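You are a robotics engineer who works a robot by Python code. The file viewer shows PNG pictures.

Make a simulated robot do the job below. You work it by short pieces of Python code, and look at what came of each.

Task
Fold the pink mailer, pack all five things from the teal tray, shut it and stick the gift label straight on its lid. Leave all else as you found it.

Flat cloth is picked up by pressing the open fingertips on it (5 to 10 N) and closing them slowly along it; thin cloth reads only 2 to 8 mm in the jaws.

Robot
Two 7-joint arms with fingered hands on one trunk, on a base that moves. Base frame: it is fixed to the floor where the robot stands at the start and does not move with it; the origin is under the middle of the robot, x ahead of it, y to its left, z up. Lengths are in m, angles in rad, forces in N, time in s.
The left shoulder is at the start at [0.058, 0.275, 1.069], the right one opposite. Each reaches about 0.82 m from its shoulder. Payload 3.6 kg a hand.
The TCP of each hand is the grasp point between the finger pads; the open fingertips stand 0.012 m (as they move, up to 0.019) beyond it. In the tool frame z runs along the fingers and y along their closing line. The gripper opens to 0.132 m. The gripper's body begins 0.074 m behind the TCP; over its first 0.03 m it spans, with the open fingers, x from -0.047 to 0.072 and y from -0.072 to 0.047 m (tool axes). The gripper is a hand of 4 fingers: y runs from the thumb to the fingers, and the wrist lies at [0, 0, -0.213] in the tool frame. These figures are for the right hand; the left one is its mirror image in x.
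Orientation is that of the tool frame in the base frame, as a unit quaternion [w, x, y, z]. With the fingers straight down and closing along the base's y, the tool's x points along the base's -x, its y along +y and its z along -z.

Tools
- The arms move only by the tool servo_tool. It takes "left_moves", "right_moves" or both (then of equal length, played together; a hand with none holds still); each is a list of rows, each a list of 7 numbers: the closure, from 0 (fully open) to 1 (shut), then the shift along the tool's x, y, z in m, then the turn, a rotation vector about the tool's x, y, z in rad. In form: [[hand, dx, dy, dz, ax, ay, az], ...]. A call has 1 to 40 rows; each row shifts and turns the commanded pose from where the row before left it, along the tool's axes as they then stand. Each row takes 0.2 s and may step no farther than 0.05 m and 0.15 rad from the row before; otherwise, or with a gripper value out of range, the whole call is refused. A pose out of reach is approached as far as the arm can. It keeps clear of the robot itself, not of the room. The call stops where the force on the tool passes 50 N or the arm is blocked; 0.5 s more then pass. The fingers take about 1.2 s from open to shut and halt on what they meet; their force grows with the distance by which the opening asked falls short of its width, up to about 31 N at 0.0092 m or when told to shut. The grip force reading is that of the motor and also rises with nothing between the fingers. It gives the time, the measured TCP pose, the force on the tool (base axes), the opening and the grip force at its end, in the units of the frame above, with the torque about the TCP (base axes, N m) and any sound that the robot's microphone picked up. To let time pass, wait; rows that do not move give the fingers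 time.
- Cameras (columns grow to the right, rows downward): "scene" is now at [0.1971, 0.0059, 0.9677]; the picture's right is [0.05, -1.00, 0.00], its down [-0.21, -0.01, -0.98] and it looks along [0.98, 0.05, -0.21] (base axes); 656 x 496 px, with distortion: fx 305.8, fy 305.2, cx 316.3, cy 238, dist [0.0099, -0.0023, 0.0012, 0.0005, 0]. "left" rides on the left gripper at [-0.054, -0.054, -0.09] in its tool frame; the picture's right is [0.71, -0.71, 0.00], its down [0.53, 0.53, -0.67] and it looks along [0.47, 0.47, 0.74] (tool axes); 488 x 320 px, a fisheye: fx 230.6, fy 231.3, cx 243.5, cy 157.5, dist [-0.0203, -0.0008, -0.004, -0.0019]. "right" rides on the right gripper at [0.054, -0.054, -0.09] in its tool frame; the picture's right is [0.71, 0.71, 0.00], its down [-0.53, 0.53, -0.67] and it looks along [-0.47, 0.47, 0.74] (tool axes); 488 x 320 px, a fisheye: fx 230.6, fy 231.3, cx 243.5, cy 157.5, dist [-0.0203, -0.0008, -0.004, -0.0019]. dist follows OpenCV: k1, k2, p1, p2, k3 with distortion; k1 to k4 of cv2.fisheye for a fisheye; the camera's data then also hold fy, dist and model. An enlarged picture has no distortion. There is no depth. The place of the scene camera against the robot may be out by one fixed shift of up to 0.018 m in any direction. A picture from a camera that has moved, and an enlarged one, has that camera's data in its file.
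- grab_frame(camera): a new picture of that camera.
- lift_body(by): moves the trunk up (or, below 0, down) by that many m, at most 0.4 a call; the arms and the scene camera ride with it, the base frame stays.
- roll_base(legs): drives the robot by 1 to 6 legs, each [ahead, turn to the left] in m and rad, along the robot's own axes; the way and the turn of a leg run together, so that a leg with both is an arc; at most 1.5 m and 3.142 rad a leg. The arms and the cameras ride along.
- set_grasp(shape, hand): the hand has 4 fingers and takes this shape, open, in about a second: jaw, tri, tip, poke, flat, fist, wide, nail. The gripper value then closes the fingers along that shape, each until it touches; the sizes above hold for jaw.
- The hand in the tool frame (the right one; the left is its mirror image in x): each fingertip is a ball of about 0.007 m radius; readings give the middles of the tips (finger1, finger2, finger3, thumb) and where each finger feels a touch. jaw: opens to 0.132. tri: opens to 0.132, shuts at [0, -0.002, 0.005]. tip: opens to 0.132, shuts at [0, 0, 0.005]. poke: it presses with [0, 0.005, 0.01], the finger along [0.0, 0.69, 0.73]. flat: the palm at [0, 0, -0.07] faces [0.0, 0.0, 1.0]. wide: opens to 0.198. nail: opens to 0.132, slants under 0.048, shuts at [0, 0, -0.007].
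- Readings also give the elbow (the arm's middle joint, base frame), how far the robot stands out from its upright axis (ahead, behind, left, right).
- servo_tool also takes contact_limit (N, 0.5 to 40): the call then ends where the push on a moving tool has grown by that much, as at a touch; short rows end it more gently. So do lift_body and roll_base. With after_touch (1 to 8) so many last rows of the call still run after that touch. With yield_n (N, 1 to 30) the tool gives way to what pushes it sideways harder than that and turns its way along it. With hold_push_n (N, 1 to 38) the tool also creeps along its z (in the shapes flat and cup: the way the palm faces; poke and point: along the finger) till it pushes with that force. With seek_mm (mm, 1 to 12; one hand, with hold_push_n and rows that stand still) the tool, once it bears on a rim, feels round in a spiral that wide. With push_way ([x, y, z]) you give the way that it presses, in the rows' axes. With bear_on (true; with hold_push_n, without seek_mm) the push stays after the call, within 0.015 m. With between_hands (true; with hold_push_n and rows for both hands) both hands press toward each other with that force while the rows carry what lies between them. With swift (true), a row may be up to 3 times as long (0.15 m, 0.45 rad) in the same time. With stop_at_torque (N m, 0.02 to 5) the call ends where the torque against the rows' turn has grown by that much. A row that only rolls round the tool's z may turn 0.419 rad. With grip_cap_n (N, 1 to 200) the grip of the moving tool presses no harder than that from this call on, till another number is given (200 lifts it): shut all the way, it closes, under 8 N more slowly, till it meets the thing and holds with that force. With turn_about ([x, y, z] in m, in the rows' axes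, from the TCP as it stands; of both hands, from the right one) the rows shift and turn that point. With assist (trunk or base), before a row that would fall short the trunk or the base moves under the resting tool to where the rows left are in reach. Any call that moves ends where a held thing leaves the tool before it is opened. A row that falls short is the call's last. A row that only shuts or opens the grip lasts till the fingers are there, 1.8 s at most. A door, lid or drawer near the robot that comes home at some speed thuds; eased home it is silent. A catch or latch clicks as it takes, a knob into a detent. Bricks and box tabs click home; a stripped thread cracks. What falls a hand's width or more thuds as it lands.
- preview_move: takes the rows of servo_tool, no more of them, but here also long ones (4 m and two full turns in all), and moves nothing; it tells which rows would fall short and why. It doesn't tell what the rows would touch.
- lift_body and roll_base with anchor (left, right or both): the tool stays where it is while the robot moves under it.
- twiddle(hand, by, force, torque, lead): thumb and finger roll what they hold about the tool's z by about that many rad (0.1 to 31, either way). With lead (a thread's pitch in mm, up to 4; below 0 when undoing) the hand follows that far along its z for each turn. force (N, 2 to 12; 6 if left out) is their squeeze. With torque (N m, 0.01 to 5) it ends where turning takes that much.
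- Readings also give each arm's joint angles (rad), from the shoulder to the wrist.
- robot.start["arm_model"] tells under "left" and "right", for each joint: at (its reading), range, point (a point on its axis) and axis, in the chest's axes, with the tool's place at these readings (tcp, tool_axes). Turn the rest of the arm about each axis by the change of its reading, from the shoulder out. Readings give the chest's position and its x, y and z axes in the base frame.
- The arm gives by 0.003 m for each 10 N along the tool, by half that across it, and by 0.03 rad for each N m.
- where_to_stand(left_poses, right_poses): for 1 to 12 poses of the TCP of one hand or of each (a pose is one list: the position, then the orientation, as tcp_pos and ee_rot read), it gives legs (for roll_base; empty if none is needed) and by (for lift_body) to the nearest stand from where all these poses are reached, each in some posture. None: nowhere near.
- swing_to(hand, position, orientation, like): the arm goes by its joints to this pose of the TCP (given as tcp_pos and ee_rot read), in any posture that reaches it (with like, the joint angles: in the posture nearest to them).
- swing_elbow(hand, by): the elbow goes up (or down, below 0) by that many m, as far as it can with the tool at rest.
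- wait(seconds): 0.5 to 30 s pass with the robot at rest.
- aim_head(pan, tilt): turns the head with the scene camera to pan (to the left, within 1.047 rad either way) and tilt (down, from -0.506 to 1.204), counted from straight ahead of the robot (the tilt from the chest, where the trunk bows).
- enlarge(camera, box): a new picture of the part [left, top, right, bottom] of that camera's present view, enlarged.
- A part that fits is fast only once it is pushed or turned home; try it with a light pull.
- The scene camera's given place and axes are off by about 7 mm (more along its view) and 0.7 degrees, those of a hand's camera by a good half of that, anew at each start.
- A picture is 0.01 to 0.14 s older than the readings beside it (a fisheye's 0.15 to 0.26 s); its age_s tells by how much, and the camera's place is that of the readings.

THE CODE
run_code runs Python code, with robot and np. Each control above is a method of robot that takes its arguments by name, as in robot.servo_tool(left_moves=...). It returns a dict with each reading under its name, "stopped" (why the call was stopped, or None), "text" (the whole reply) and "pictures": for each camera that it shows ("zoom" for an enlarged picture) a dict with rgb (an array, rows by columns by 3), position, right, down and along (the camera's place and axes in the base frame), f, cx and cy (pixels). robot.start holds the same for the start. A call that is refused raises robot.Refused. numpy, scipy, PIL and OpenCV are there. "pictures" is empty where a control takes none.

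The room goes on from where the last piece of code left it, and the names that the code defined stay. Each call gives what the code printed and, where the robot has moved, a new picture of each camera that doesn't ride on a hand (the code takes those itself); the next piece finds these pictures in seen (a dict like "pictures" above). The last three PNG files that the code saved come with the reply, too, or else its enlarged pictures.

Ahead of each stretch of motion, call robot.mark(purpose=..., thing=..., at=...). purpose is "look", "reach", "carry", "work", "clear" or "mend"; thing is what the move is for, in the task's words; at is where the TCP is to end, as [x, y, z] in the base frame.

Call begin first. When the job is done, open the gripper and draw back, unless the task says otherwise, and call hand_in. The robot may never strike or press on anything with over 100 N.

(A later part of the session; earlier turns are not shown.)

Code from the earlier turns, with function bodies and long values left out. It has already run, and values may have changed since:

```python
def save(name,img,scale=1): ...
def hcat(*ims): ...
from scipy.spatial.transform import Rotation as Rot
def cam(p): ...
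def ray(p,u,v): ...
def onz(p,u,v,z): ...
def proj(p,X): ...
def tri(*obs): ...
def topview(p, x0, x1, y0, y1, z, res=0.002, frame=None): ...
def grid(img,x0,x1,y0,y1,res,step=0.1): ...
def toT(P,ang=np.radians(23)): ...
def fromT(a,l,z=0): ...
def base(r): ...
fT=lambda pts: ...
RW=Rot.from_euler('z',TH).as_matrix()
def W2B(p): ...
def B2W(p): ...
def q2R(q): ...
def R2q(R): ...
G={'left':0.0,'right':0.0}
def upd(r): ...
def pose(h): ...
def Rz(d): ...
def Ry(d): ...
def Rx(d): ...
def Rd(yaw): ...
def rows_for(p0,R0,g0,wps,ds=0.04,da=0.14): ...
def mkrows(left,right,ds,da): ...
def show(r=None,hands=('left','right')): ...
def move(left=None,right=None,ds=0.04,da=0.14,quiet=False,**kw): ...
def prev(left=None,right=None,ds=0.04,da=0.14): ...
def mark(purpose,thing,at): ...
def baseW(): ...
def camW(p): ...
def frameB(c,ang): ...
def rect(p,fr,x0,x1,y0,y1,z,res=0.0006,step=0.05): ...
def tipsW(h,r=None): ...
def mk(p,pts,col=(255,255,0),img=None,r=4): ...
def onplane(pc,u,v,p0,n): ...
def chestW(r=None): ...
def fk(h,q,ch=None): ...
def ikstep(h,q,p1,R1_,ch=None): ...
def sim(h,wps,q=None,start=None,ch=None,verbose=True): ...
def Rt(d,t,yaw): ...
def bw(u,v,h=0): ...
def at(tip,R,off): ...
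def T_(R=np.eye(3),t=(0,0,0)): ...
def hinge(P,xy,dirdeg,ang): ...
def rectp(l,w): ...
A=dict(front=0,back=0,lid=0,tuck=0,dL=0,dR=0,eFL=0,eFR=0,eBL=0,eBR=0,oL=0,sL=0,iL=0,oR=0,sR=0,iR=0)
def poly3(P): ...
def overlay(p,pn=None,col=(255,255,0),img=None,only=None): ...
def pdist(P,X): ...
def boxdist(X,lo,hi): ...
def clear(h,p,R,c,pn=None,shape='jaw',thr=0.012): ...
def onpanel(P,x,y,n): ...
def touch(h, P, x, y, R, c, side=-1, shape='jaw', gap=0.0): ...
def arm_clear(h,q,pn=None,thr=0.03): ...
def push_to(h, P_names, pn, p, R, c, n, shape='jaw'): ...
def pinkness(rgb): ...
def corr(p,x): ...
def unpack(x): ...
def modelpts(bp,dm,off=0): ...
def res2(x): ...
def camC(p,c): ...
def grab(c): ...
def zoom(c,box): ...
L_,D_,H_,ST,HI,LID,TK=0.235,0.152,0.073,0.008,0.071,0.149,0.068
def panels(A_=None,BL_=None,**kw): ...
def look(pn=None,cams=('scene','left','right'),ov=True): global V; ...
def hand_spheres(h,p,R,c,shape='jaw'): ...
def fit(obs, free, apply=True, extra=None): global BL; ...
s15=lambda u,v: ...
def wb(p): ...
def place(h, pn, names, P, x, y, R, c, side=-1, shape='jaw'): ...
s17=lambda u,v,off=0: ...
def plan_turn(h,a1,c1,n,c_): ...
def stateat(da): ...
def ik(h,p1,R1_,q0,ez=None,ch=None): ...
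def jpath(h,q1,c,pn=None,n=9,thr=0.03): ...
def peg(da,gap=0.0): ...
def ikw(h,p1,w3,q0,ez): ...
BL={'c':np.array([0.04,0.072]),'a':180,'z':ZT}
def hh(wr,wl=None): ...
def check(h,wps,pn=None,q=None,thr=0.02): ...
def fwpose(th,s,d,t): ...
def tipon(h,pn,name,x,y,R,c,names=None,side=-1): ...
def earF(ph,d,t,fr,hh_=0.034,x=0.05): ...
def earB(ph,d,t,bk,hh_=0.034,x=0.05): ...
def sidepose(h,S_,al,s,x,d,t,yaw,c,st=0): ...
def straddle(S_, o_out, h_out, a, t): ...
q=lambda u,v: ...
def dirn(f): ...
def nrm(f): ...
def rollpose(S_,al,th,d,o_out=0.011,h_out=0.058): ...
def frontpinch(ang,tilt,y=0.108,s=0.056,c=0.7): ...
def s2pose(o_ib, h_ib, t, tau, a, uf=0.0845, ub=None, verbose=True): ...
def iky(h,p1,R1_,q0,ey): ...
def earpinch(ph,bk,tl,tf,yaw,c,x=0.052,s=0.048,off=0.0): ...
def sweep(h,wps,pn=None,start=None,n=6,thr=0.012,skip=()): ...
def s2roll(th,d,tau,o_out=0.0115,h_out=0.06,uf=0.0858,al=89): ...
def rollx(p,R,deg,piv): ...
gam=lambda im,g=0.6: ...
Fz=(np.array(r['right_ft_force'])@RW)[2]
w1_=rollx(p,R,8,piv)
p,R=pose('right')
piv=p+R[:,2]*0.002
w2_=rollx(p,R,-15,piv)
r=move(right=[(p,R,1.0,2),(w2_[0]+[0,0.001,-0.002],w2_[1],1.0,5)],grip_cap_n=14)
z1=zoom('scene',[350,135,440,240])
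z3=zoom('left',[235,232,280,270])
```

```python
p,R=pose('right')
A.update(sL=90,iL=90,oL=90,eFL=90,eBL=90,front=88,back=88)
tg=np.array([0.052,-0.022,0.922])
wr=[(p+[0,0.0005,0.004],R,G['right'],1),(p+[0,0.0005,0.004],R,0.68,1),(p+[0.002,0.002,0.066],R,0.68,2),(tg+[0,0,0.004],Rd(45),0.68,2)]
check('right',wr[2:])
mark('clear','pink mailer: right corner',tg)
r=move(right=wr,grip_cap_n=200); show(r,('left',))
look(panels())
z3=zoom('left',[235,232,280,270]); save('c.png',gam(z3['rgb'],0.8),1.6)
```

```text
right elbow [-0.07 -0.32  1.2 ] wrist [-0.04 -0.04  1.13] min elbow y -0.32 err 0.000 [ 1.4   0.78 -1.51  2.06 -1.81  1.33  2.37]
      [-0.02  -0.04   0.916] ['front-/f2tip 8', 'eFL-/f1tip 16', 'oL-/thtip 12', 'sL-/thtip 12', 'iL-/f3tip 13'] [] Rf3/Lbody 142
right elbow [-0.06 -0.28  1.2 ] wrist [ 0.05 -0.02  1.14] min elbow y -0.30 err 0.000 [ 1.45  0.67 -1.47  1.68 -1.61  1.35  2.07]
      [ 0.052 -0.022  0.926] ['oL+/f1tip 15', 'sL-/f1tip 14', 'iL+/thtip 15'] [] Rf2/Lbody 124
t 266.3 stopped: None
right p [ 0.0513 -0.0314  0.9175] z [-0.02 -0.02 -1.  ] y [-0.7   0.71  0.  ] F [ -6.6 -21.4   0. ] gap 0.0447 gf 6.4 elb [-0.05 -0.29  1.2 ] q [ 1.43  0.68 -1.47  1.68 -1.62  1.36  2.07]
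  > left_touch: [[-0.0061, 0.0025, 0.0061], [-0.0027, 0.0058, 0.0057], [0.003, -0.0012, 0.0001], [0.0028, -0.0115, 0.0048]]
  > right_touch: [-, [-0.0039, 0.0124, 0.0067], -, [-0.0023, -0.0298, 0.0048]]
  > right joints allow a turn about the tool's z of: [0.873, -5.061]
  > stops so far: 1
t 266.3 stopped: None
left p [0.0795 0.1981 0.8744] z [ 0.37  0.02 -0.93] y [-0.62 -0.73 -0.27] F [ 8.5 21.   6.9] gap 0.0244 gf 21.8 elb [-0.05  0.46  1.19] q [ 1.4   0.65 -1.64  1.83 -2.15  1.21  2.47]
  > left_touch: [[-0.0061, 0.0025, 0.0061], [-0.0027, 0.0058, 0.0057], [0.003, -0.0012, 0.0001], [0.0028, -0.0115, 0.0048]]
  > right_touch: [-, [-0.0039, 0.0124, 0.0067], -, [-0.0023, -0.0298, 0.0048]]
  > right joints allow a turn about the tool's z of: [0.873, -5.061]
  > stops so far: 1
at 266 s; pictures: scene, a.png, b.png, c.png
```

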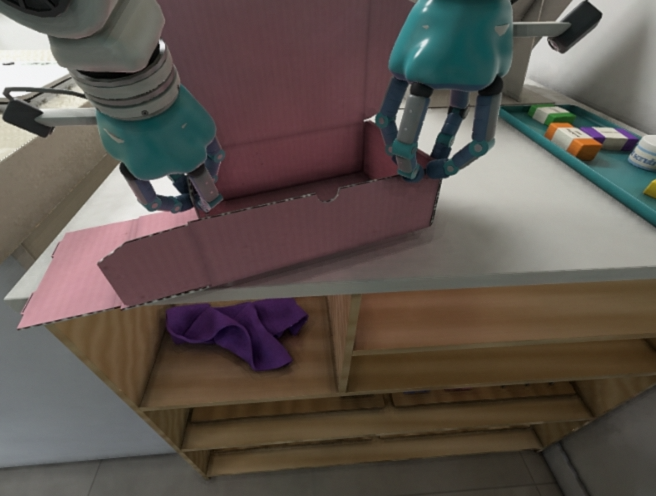

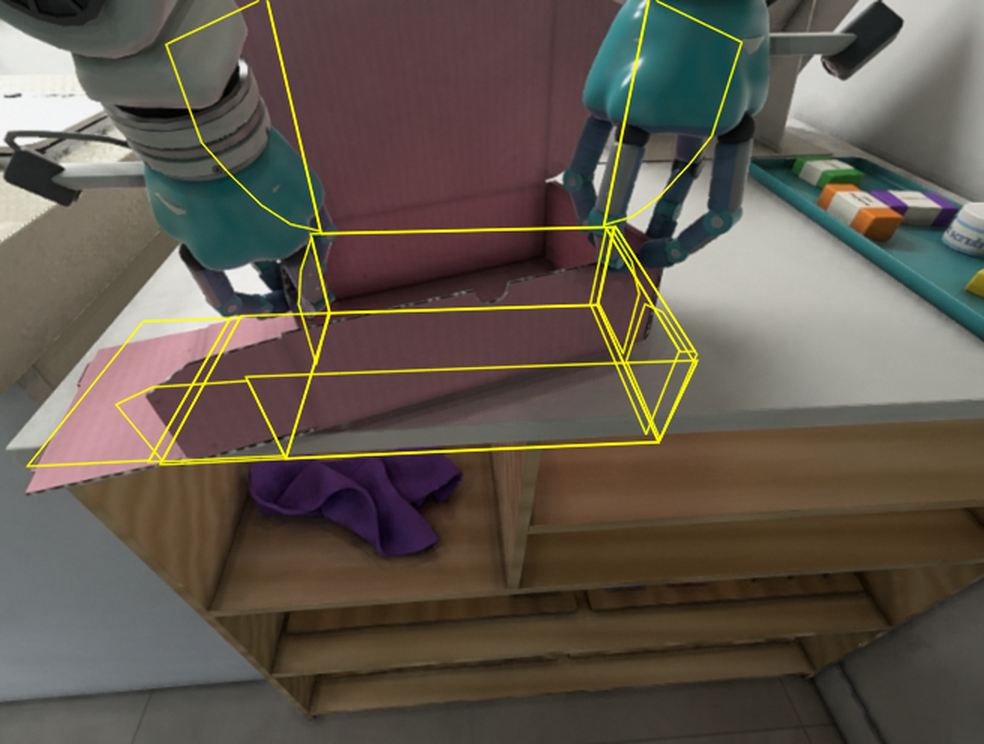

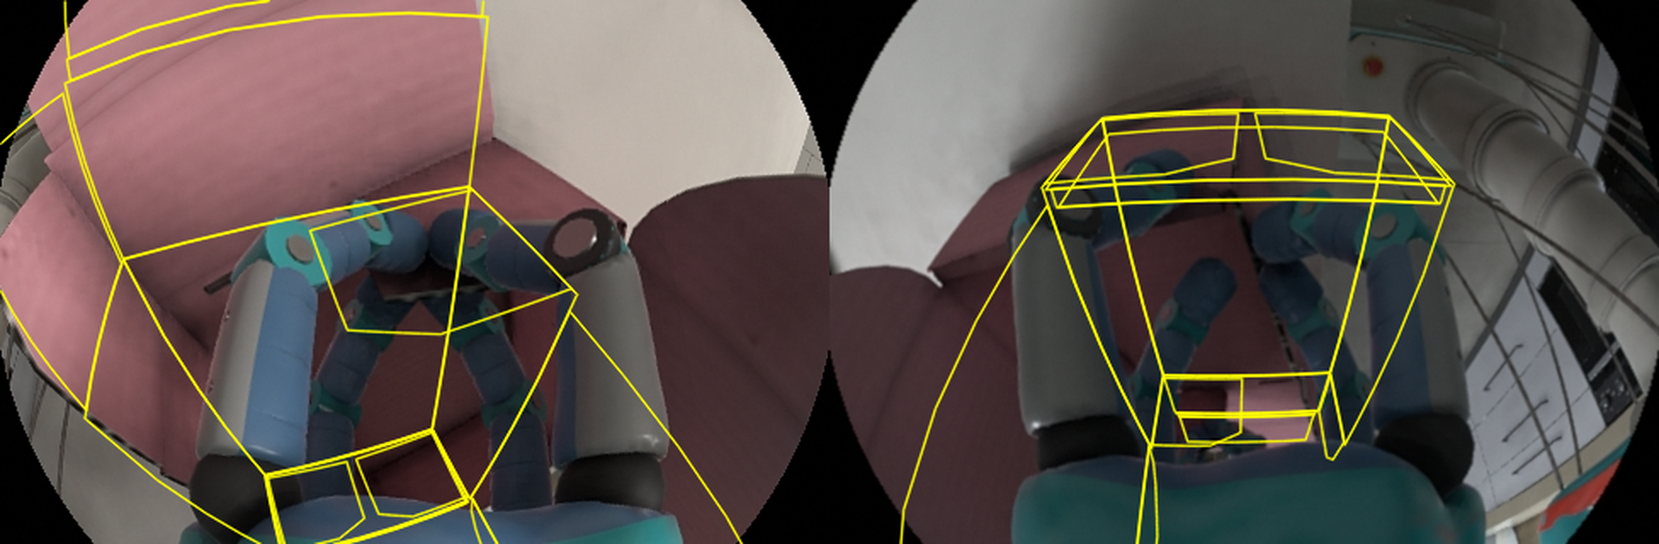

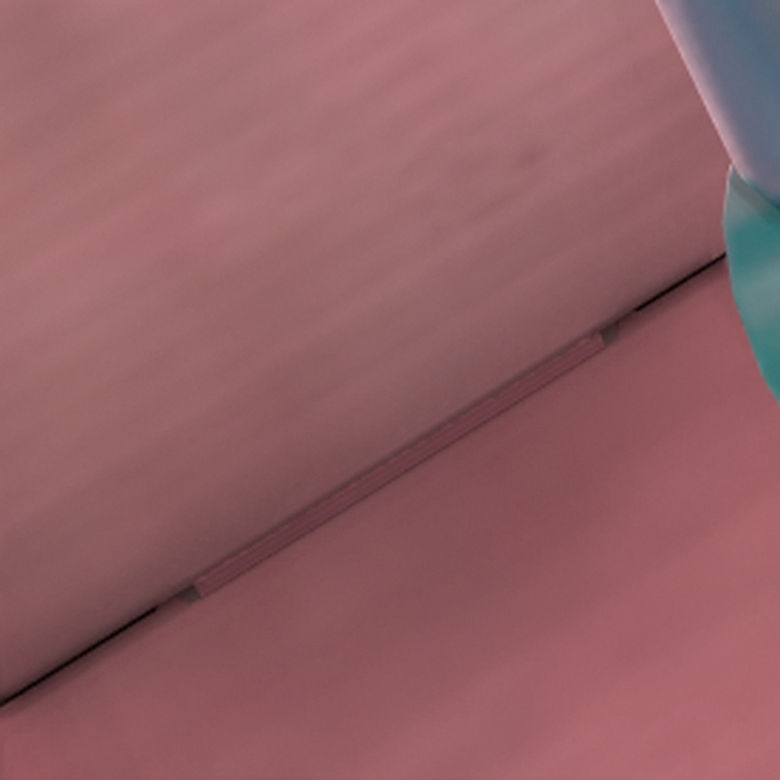

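```python
print(r['right_fingertips'],tipsW('right'))
z1=zoom('scene',[0,60,480,340]); save('a.png',gam(z1['rgb'],0.7),2)
print(z1['rgb'].shape)
```

```text
[[0.0109, 0.0004, -0.0015], [-0.0004, 0.0136, -0.0001], [-0.0163, -0.0002, 0.0002], [0.0005, -0.0327, 0.0054]] [[ 0.0433 -0.0387  0.9192]
 [ 0.0421 -0.0214  0.9176]
 [ 0.0631 -0.0201  0.9169]
 [ 0.0738 -0.0551  0.9121]]
(502, 656, 3)
at 266 s; pictures: a.png
```

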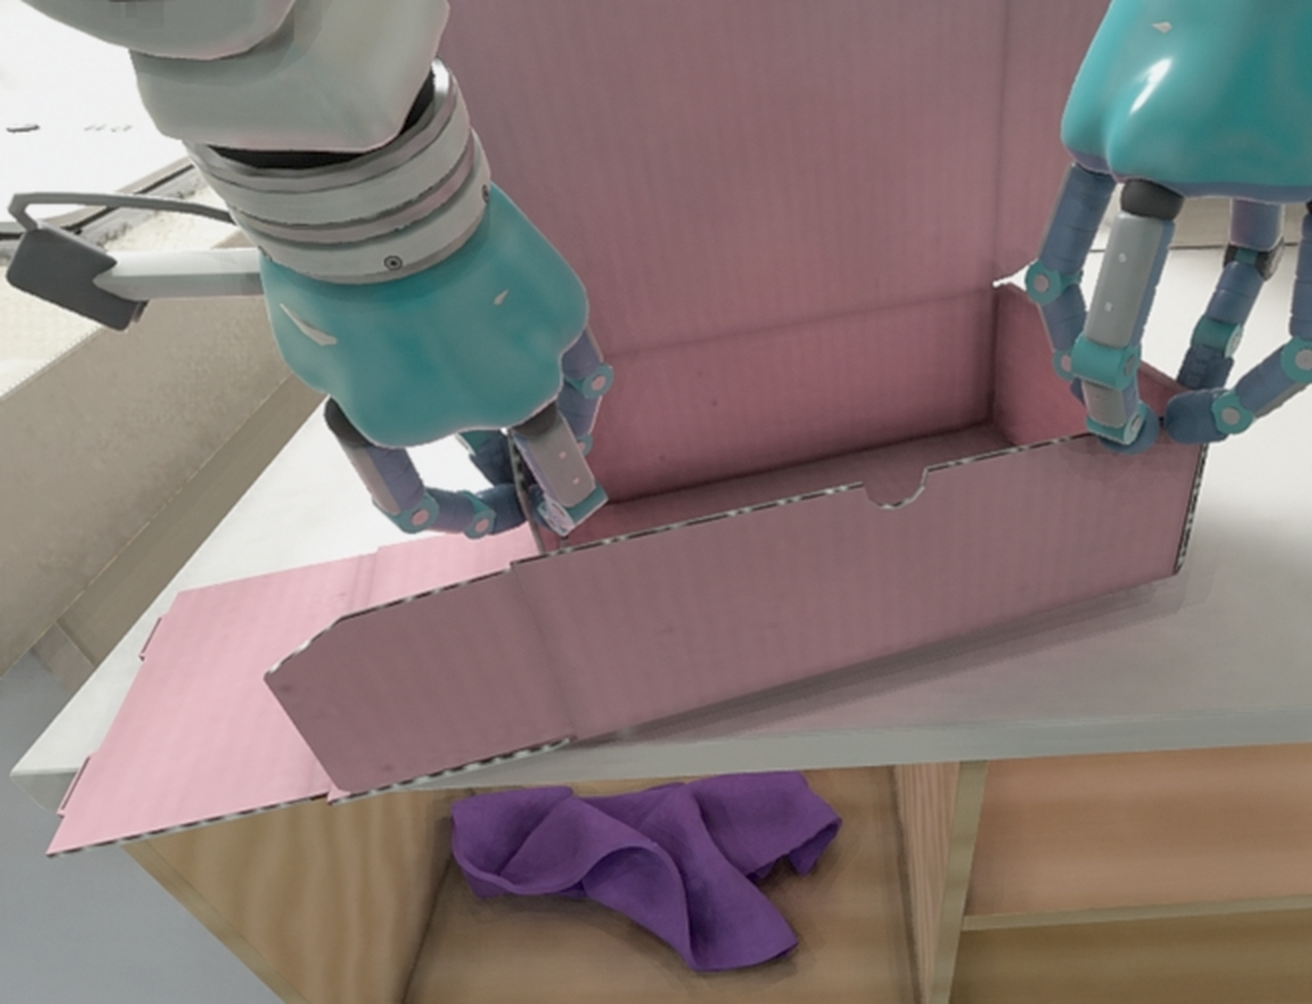

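```python
p,R=pose('right')
mark('mend','pink mailer: set its right end back down',p+[-0.014,-0.022,-0.024])
r=move(right=[(p+[-0.004,-0.004,-0.018],R,0.68,3),(p+[-0.014,-0.022,-0.024],R,0.68,3),(p+[-0.014,-0.022,-0.024],R,0.55,1),(p+[-0.014,-0.022,-0.024],R,0.55,3)]); show(r,('left',))
print(r['right_fingertips'])
look(panels(),ov=False)
```

```text
t 267.0 stopped: stopped in row 2 (right hand): the held thing left the tool; the commanded pose is now the measured one
right p [ 0.053  -0.0207  0.92  ] z [-0.01  0.01 -1.  ] y [-0.71  0.71  0.01] F [ 0.2 -1.  -0.7] gap 0.0421 gf 0.1 elb [-0.05 -0.28  1.2 ] q [ 1.43  0.67 -1.46  1.68 -1.62  1.35  2.07]
  > left_touch: [[-0.0058, 0.0043, 0.0065], [-0.003, 0.0056, 0.0037], [0.0028, -0.0032, 0.0025], [0.0025, -0.008, -0.0001]]
  > right joints allow a turn about the tool's z of: [0.873, -5.061]
  > stops so far: 1
  > stopped in row 2 (right hand): the held thing left the tool; the commanded pose is now the measured one
t 267.0 stopped: stopped in row 2 (right hand): the held thing left the tool; the commanded pose is now the measured one
left p [0.0727 0.1884 0.8725] z [ 0.36 -0.   -0.93] y [-0.65 -0.72 -0.25] F [-0.5  0.4 -0.6] gap 0.0244 gf 22.0 elb [-0.05  0.45  1.18] q [ 1.4   0.64 -1.64  1.84 -2.15  1.2   2.47]
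  > left_touch: [[-0.0058, 0.0043, 0.0065], [-0.003, 0.0056, 0.0037], [0.0028, -0.0032, 0.0025], [0.0025, -0.008, -0.0001]]
  > right joints allow a turn about the tool's z of: [0.873, -5.061]
  > stops so far: 1
  > stopped in row 2 (right hand): the held thing left the tool; the commanded pose is now the measured one
[[0.0271, -0.0003, 0.0048], [-0.0001, 0.0263, 0.0053], [-0.0259, 0.0001, 0.0051], [-0.0002, -0.0271, 0.0053]]
at 267 s; pictures: scene, a.png, b.png
```

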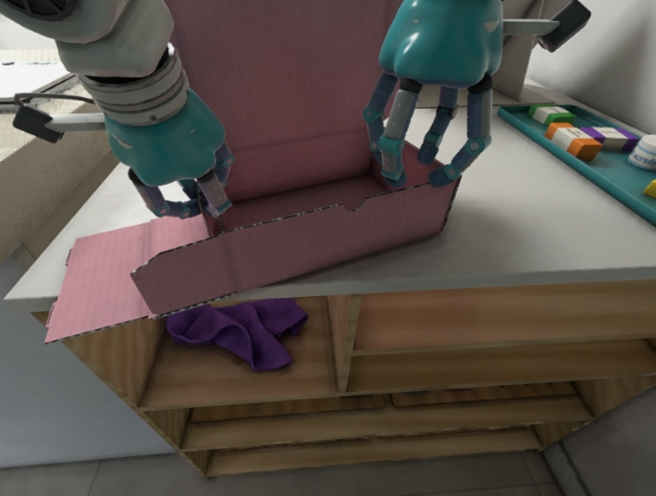

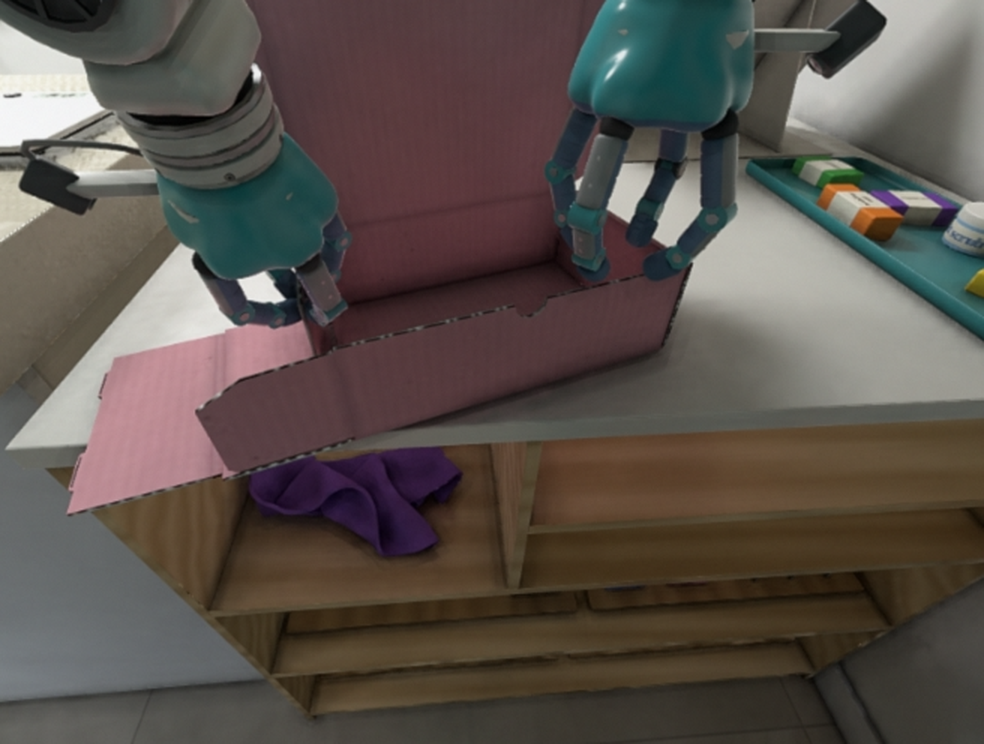

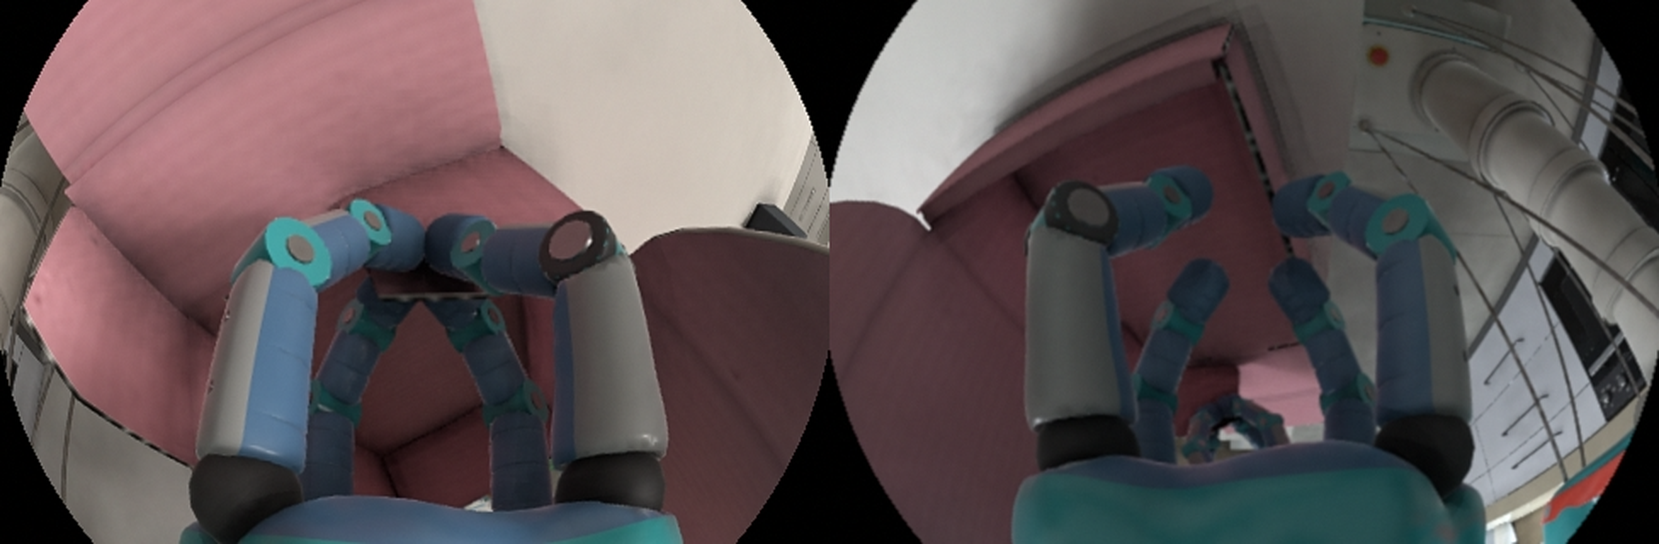

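```python
z1=zoom('scene',[0,60,480,350]); save('a.png',gam(z1['rgb'],0.7),2)
z2=zoom('right',[30,0,290,220]); save('b.png',gam(z2['rgb'],0.6),1.6)
z3=zoom('left',[200,250,300,295]); save('c.png',gam(z3['rgb'],0.8),1.6)
```

```text
at 267 s; pictures: a.png, b.png, c.png
```

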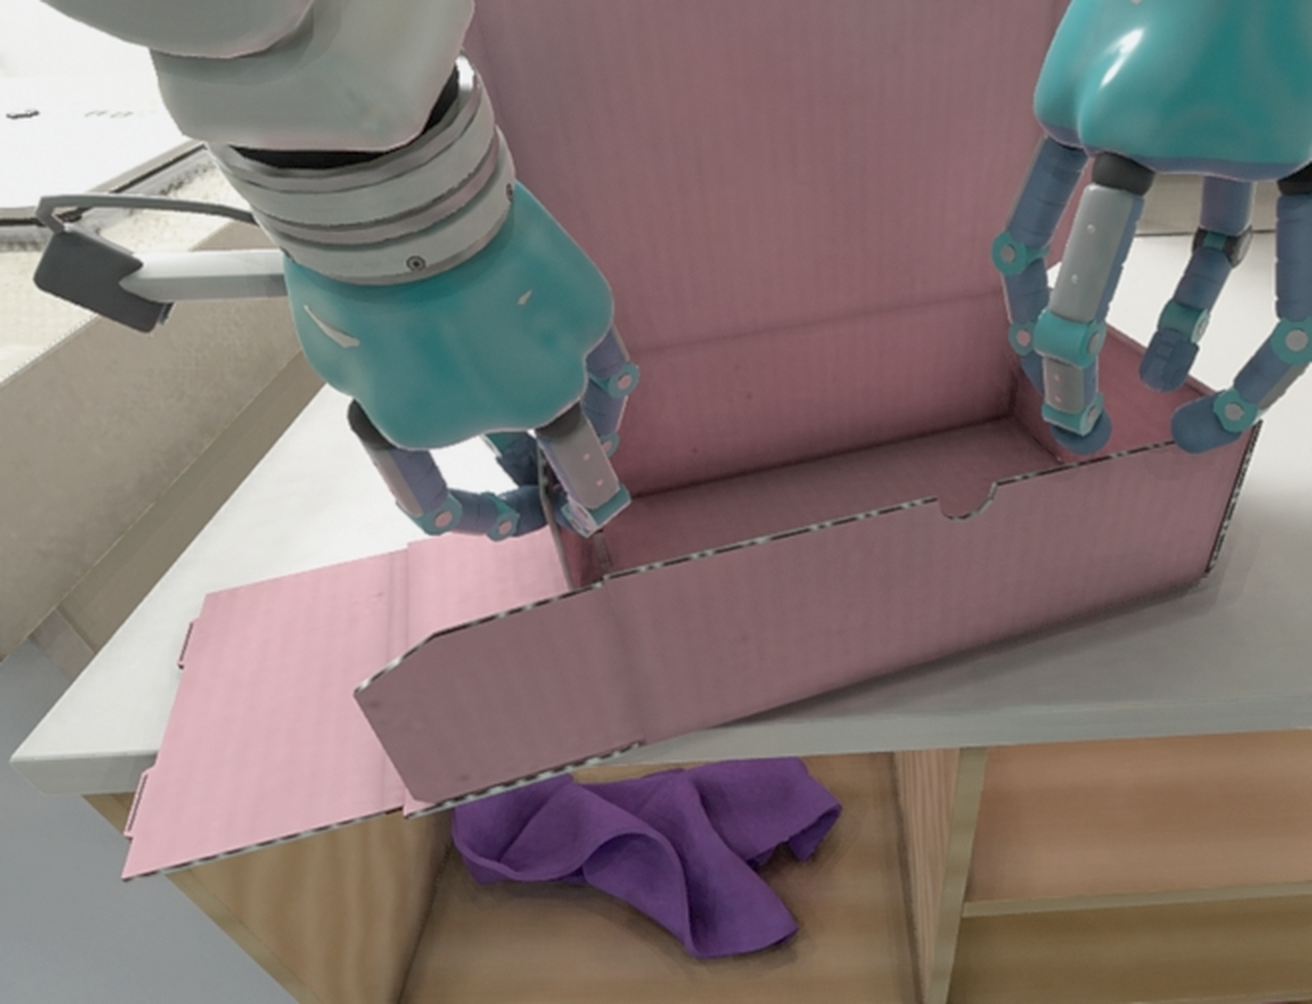

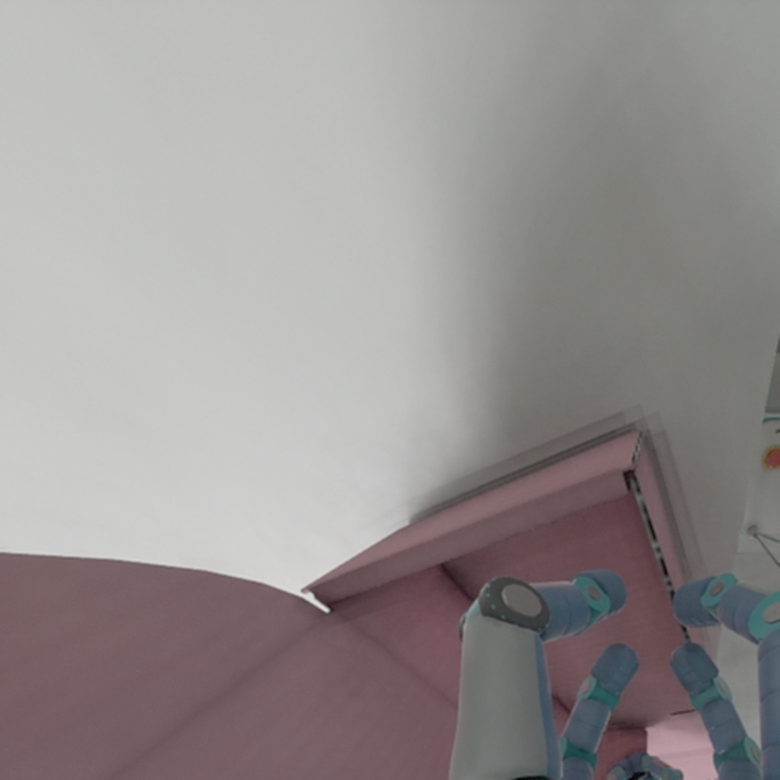

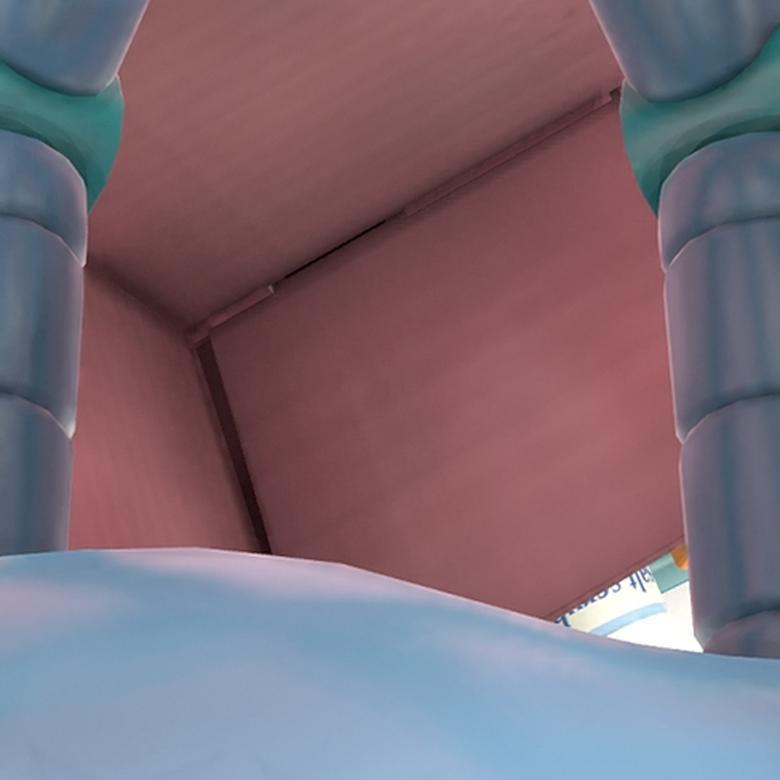

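```python
h2=lambda u,v:(u/2,v/2)
BL['a']=202; BL['c']=np.array([0.09,0.08]); A.update(eBR=70)
pn=panels()
for k in('iR','oR','eFR','front'): print(k,[(tuple(xy),onpanel(pn[k],*xy,0).round(3).tolist()) for xy in pn[k][1]].__repr__().replace('np.float64',''))
obs=[(z1,'iR',(0.071,0.0725),h2(124,877)),(z1,'iR',(0.071,-0.0725),h2(206,594)),(z1,'oR',(0.075,0.076),h2(404,815)),(z1,'oR',(0.075,-0.076),h2(408,543)),
(z1,'front',(0.0,-0.1175),h2(642,742)),(z1,'front',(0.073,-0.1175),h2(606,579)),(z1,'front',(0,0.1175),h2(1208,575)),(z1,'front',(0.073,0.1175),h2(1252,426)),(z1,'eFR',(0.072,0.056),h2(356,692)),
(z1,'base',(-0.0745,0.1085),h2(1014,416))]
fit(obs,['cx','cy','a','front','eFR'])
look(panels())
```

```text
iR [(((0.0), (-0.0725)), [0.082, 0.293, 0.823]), (((0.071), (-0.0725)), [0.056, 0.359, 0.823]), (((0.071), (0.0725)), [-0.079, 0.305, 0.823]), (((0.0), (0.0725)), [-0.052, 0.239, 0.823])]
oR [(((0.0), (-0.076)), [0.116, 0.217, 0.823]), (((0.075), (-0.076)), [0.088, 0.287, 0.823]), (((0.075), (0.076)), [-0.053, 0.23, 0.823]), (((0.0), (0.076)), [-0.024, 0.16, 0.823])]
eFR [(((0.0), (0.003)), [-0.025, 0.16, 0.826]), (((0.072), (0.003)), [-0.052, 0.227, 0.826]), (((0.072), (0.056)), [-0.053, 0.226, 0.879]), (((0.048), (0.068)), [-0.045, 0.204, 0.891]), (((0.0), (0.07)), [-0.027, 0.16, 0.893])]
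front [(((0.0), (-0.1175)), [-0.024, 0.16, 0.823]), (((0.073), (-0.1175)), [-0.027, 0.16, 0.896]), (((0.073), (0.1175)), [0.061, -0.058, 0.896]), (((0.0), (0.1175)), [0.064, -0.057, 0.823])]
{'cx': np.float64(95.2), 'cy': np.float64(62.6), 'a': np.float64(198.6), 'front': np.float64(92.0), 'eFR': np.float64(-0.4)} res [5.9 2.6 4.7 2.  1.6 3.2 8.4 6.2 0.5 5.7]
at 267 s; pictures: a.png, b.png
```

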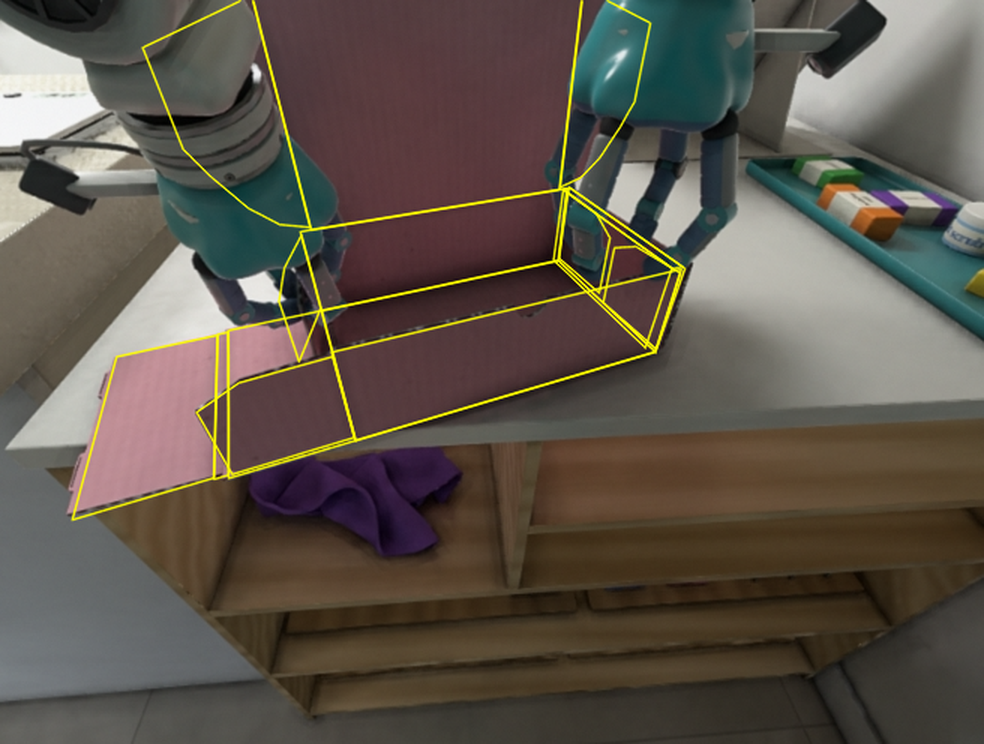

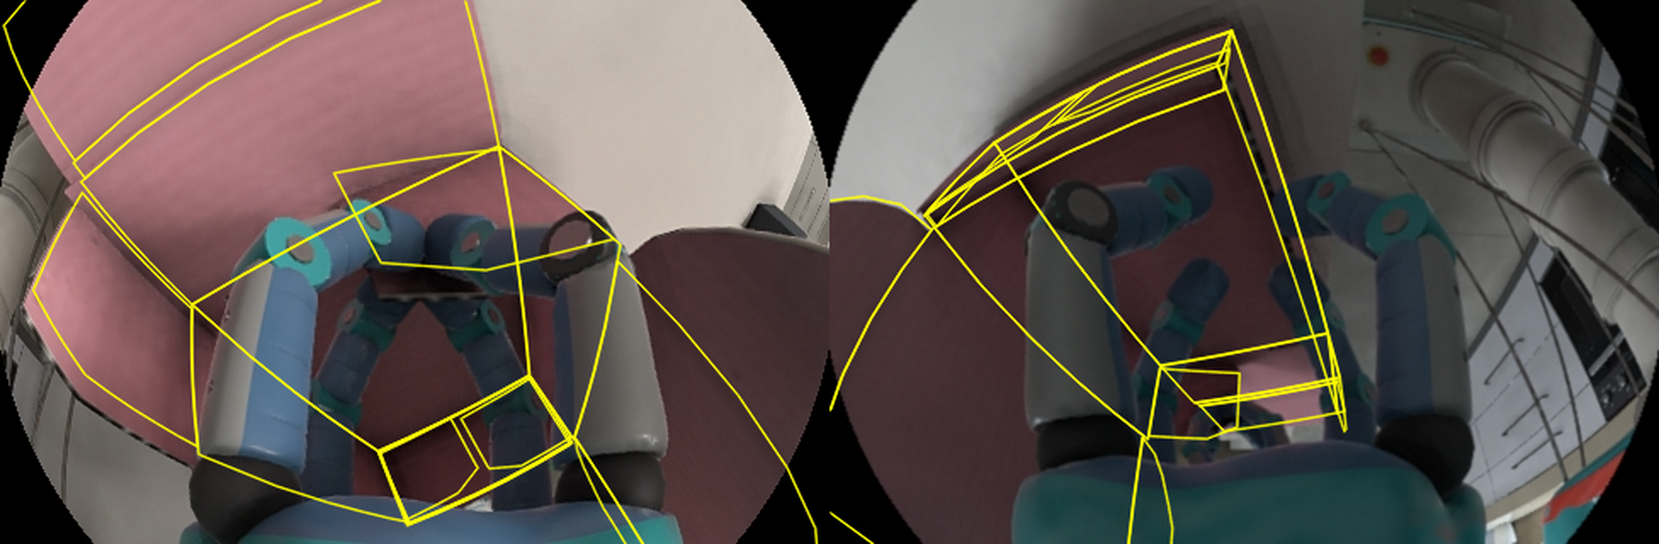

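```python
A.update(front=90,eFR=0,eBR=75)
ya=BL['a']-180
hp=bw(0.0,0.028,0.015); Rh=Rd(45+ya)
wr=[(bw(0.02,0.045,0.10),Rh,0.7),(bw(0.0,0.028,0.06),Rh,0.7),(hp,Rh,0.7)]
sweep('right',wr,thr=0.015); check('right',wr[-1:])
mark('reach','pink mailer: hold its floor down',hp)
r=move(right=wr)
r=upd(robot.servo_tool(right_moves=[[0.7,0,0,0,0,0,0]]*4,hold_push_n=22,bear_on=True)); show(r)
look(panels())
```

```text
leg 0 [0.091 0.014 0.923] [(11, 'front+/f2tip'), (15, 'sL-/thtip'), (15, 'iL-/thtip')]
  leg 1 [0.104 0.036 0.883] []
  leg 2 [0.104 0.036 0.838] [(3, 'base+/f1tip'), (6, 'table/f1tip')]
right elbow [-0.05 -0.19  1.14] wrist [0.1  0.04 1.05] min elbow y -0.26 err 0.000 [ 1.36  0.34 -1.52  1.17 -1.66  1.25  1.56]
      [0.104 0.036 0.838] ['base+/f1tip 3', 'table/f1tip 6'] [] Rbody/Lbody 78
t 269.5 stopped: None
right p [0.1027 0.0372 0.8386] z [ 0.  0. -1.] y [-0.9   0.44 -0.  ] F [-0.4  0.1  1.1] gap 0.0406 gf 0.0 elb [-0.05 -0.2   1.15] q [ 1.36  0.35 -1.52  1.2  -1.67  1.25  1.58]
  > left_touch: [[-0.006, 0.0042, 0.0058], [-0.003, 0.0044, 0.0033], [0.0035, -0.0029, 0.0037], [0.0032, -0.0082, -0.0004]]
  > right joints allow a turn about the tool's z of: [1.396, -4.538]
  > stops so far: 1
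t 270.8 stopped: None
left p [0.0729 0.1886 0.8726] z [ 0.36 -0.   -0.93] y [-0.65 -0.72 -0.25] F [1.1 1.1 2.2] gap 0.0243 gf 22.1 elb [-0.05  0.45  1.18] q [ 1.4   0.64 -1.64  1.83 -2.15  1.2   2.47]
right p [0.1067 0.0351 0.8316] z [ 0.02 -0.   -1.  ] y [-0.89  0.45 -0.02] F [ 5.3 -3.1 15.1] gap 0.0386 gf 0.1 elb [-0.05 -0.19  1.14] q [ 1.35  0.34 -1.52  1.17 -1.69  1.24  1.57]
  > left_touch: [[-0.0058, 0.0043, 0.0061], [-0.0029, 0.0049, 0.0042], [0.0031, -0.0031, 0.0029], [0.0025, -0.0078, 0.0007]]
  > right_touch: [-, -, -, [0.0009, -0.0216, 0.0104]]
  > right joints allow a turn about the tool's z of: [1.396, -4.538]
  > stops so far: 1
at 271 s; pictures: scene, a.png, b.png
```

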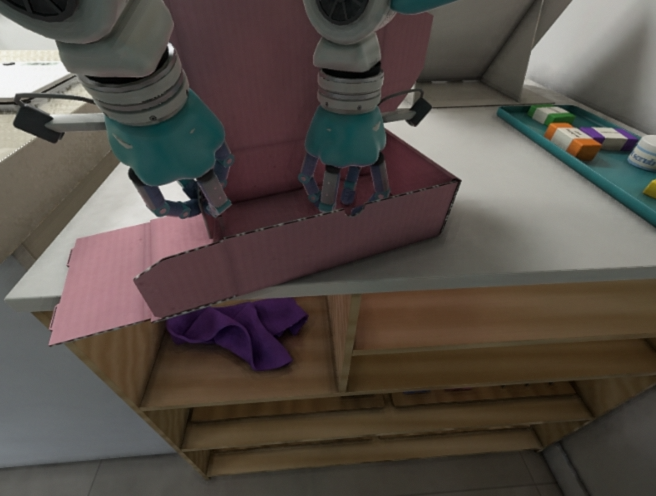

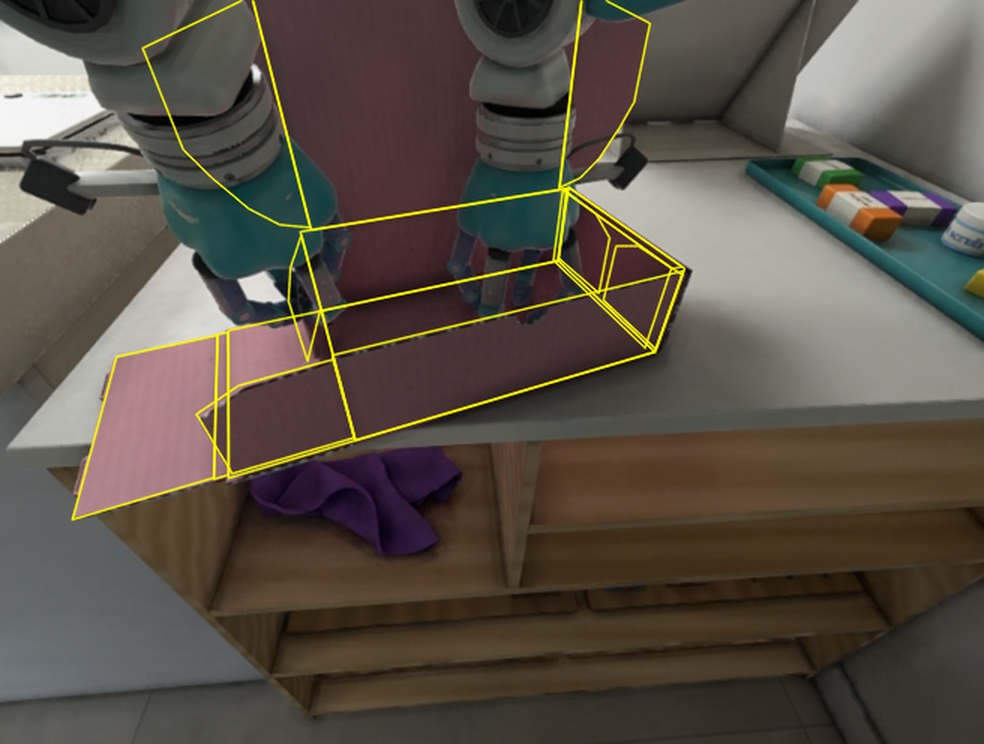

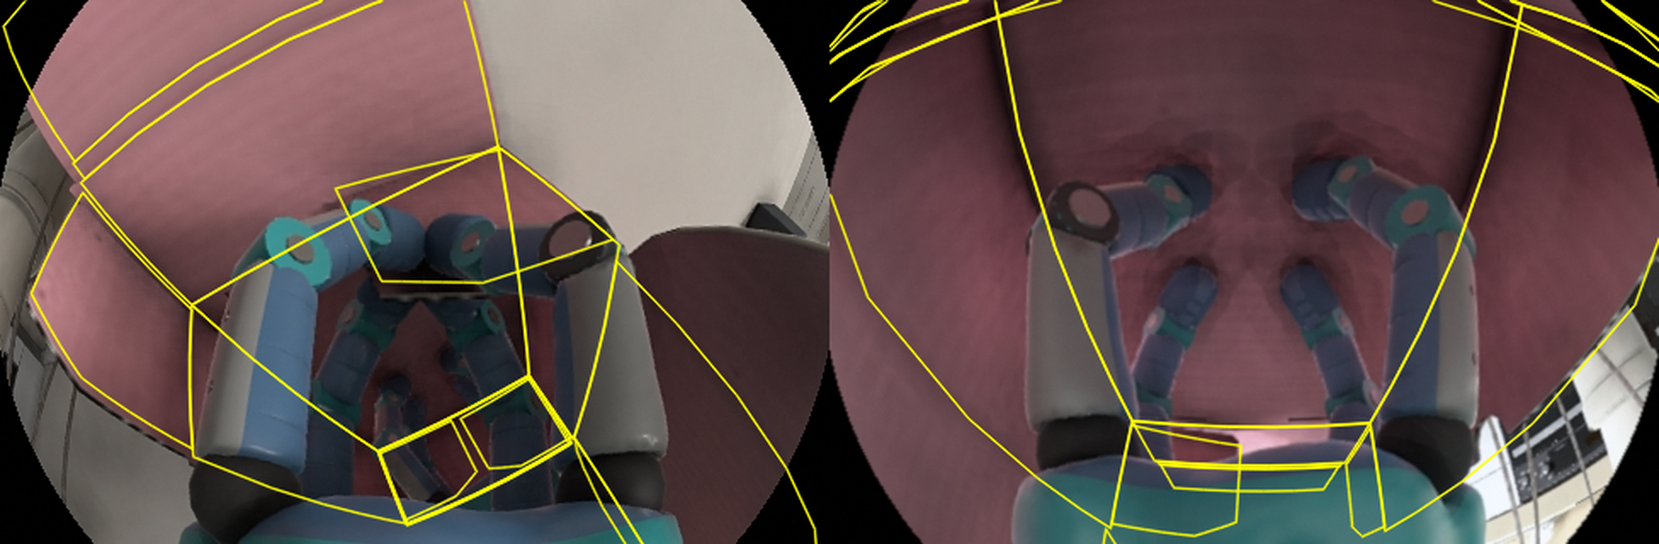

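```python
print([l for l in r['text'].split('\n') if 'right' in l or ':' not in l])
def earp(nm,ph,tf,yaw,c,x=0.055,s=0.045,tl=0,**ang):
    # pinch on a left ear; tf: lean of the hand toward the box front, tl: toward its left; yaw in the box's frame
    pn=panels(**{nm:ph},**ang); sg=-1 if nm=='eBR' else 1; pt=onpanel(pn[nm],x,sg*s,0)
    R=Rz(BL['a']-180)@Rot.from_rotvec([0,-np.radians(tf),0]).as_matrix()@Rt(-90,tl,yaw)
    return (pt-0.005*R[:,2],R,c),pn
p0,R0=pose('left')
print(wb(p0), earp('eBR',75,21,117,1,tl=6)[0][0]-p0, np.degrees(Rot.from_matrix(earp('eBR',75,21,117,1,tl=-6)[0][1].T@R0).magnitude()))
qq=None;pv=None
for a_ in [(78,22,120,-4),(100,25,143,0),(122,30,163,0),(142,34,180,0)]:
    w,pn=earp('eBR',a_[0],a_[1],a_[2],1.0,tl=a_[3]); qq=sim('left',[w],q=qq,start=pv); pv=w[:2]
    print('    ',w[0].round(3),clear('left',w[0],w[1],0.92,pn,thr=0.02),arm_clear('left',qq,pn),hh((*pose('right'),0.7),w))
```

```text
['right_tcp_pos: [1.1223, 0.2883, 0.8316]', 'right_ee_rot: [-0.004, 0.729, 0.685, -0.008]', 'right_ft_force: [-6.1, 0.8, 15.1]', 'right_mean force: [0.06, 2.68, 14.19]', 'right_still pressing with: 22', 'right_torque: [0.03, 0.39, -0.02]', 'right_finger_gap: 0.0386', 'right_finger_force: 0.1', 'right_shape: jaw', 'right_fingertips: [[0.017, 0.0002, 0.0011], [-0.0003, 0.0151, 0.0014], [-0.0167, -0.0004, 0.0017], [0.0003, -0.0209, 0.0021]]', 'right_touch: [-, -, -, [0.0009, -0.0216, 0.0104]]', 'right_joint angles: [1.351, 0.34, -1.522, 1.171, -1.688, 1.241, 1.571]', 'right_elbow: [1.1748, 0.5583, 1.1404]', "right joints allow a turn about the tool's z of: [1.396, -4.538]"]
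[-0.019  -0.1265  0.0496] [0.0016 0.0066 0.0019] 12.935754015028285
left elbow [-0.04  0.41  1.19] wrist [0.   0.15 1.07] min elbow y 0.41 err 0.000 [ 1.45  0.52 -1.66  1.72 -2.05  1.37  2.49]
     [0.075 0.192 0.874] ['eBR-/thtip -2'] [] Rbody/Lbody 62
left elbow [-0.04  0.41  1.17] wrist [-0.    0.14  1.07] min elbow y 0.41 err 0.000 [ 1.39  0.5  -1.6   1.72 -2.18  1.39  2.9 ]
     [0.081 0.172 0.874] ['eBR-/thtip -1'] [] Rbody/Lbody 47
left elbow [-0.07  0.4   1.07] wrist [-0.01  0.12  1.06] min elbow y 0.40 err 0.000 [ 1.07  0.37 -1.22  1.66 -2.56  1.68  3.  ]
     [0.094 0.155 0.874] ['eBR-/f1tip -1'] [] Rbody/Lbody 29
left elbow [-0.11  0.38  1.01] wrist [0.01 0.11 1.06] min elbow y 0.38 err 0.013 [ 0.88  0.22 -0.96  1.57 -2.86  1.75  3.  ]
     [0.11  0.146 0.873] ['front+/cam 15', 'back+/f3 16', 'eFR+/cam 14', 'eBR-/thtip -2', 'lid+/f3 16'] [] Rbody/Lbody 13
at 271 s; pictures: none, as the robot has not moved
```

```python
for cand in [[(95,21,128,3),(116,22,141,8),(138,23,153,13)],[(95,20,128,6),(116,20,142,14),(138,22,156,20)]]:
    qq=None;pv=None
    for a_ in cand:
        w,pn=earp('eBR',a_[0],a_[1],a_[2],1.0,tl=a_[3]); qq=sim('left',[w],q=qq,start=pv); pv=w[:2]
        print('    ',w[0].round(3),clear('left',w[0],w[1],0.85,pn,thr=0.015),arm_clear('left',qq,pn),hh((*pose('right'),0.8),w))
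```

```text
left elbow [-0.04  0.43  1.18] wrist [0.   0.16 1.07] min elbow y 0.43 err 0.000 [ 1.4   0.56 -1.61  1.75 -2.12  1.29  2.61]
     [0.079 0.176 0.875] ['eBR-/thtip -0'] [] Rbody/Lbody 57
left elbow [-0.05  0.43  1.16] wrist [0.01 0.16 1.07] min elbow y 0.43 err 0.000 [ 1.35  0.55 -1.55  1.74 -2.2   1.25  2.81]
     [0.09  0.16  0.874] ['eBR-/thtip -2'] [] Rbody/Lbody 46
left elbow [-0.05  0.44  1.15] wrist [0.02 0.17 1.06] min elbow y 0.44 err 0.000 [ 1.3   0.56 -1.5   1.7  -2.27  1.19  2.97]
     [0.107 0.149 0.874] ['back+/f3 14', 'eBR-/thtip -6', 'lid+/f3 12'] [] Rbody/Lf2 36
left elbow [-0.05  0.44  1.17] wrist [0.   0.17 1.07] min elbow y 0.44 err 0.000 [ 1.39  0.59 -1.6   1.78 -2.13  1.24  2.6 ]
     [0.079 0.177 0.875] ['eBR-/thtip -0'] [] Rbody/Lbody 62
left elbow [-0.05  0.46  1.16] wrist [0.01 0.19 1.07] min elbow y 0.45 err 0.000 [ 1.31  0.62 -1.52  1.78 -2.23  1.14  2.8 ]
     [0.09  0.161 0.874] ['eBR-/thtip -3'] [] Rbody/Lbody 57
left elbow [-0.06  0.46  1.13] wrist [0.01 0.19 1.06] min elbow y 0.46 err 0.000 [ 1.23  0.62 -1.45  1.76 -2.33  1.07  2.99]
     [0.107 0.149 0.874] ['back+/f3 14', 'eBR-/thtip -6', 'lid+/f3 10'] [] Rbody/Lf2 42
at 271 s; pictures: none, as the robot has not moved
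```

```python
wl=[(*earp('eBR',a_[0],a_[1],a_[2],1.0,tl=a_[3])[0],2) for a_ in [(95,21,128,3),(116,22,141,8),(138,23,152,14)]]
mark('work','pink mailer: over-fold the back left ear',wl[-1][0])
r=move(left=wl,grip_cap_n=6); show(r,('right',))
look(panels(eBR=138))
```

```text
t 272.5 stopped: None
left p [0.1031 0.152  0.8755] z [ 0.44 -0.09 -0.89] y [-0.19 -0.98  0.01] F [-6.9  7.1  5.8] gap 0.0238 gf 6.3 elb [-0.05  0.44  1.13] q [ 1.25  0.56 -1.44  1.72 -2.31  1.23  2.94]
  > left_touch: [-, [-0.0035, 0.0128, 0.0025], [0.0052, -0.0018, -0.0001], [0.004, -0.0129, 0.0078]]
  > right_touch: [[0.0274, 0.0032, 0.0127], [0.0025, 0.0266, 0.0133], [-0.0274, 0.0028, 0.0134], [0.0018, -0.0314, 0.0143]]
  > left joints allow a turn about the tool's z of: [3.142, -0.698]
  > stops so far: 1
t 272.5 stopped: None
right p [0.1049 0.0382 0.8351] z [ 0.02  0.   -1.  ] y [-0.89  0.45 -0.02] F [ 2.9 -1.8 23.3] gap 0.0386 gf 0.0 elb [-0.04 -0.2   1.14] q [ 1.35  0.34 -1.52  1.18 -1.68  1.24  1.57]
  > left_touch: [-, [-0.0035, 0.0128, 0.0025], [0.0052, -0.0018, -0.0001], [0.004, -0.0129, 0.0078]]
  > right_touch: [[0.0274, 0.0032, 0.0127], [0.0025, 0.0266, 0.0133], [-0.0274, 0.0028, 0.0134], [0.0018, -0.0314, 0.0143]]
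  > left joints allow a turn about the tool's z of: [3.142, -0.698]
  > stops so far: 1
at 272 s; pictures: scene, a.png, b.png
```

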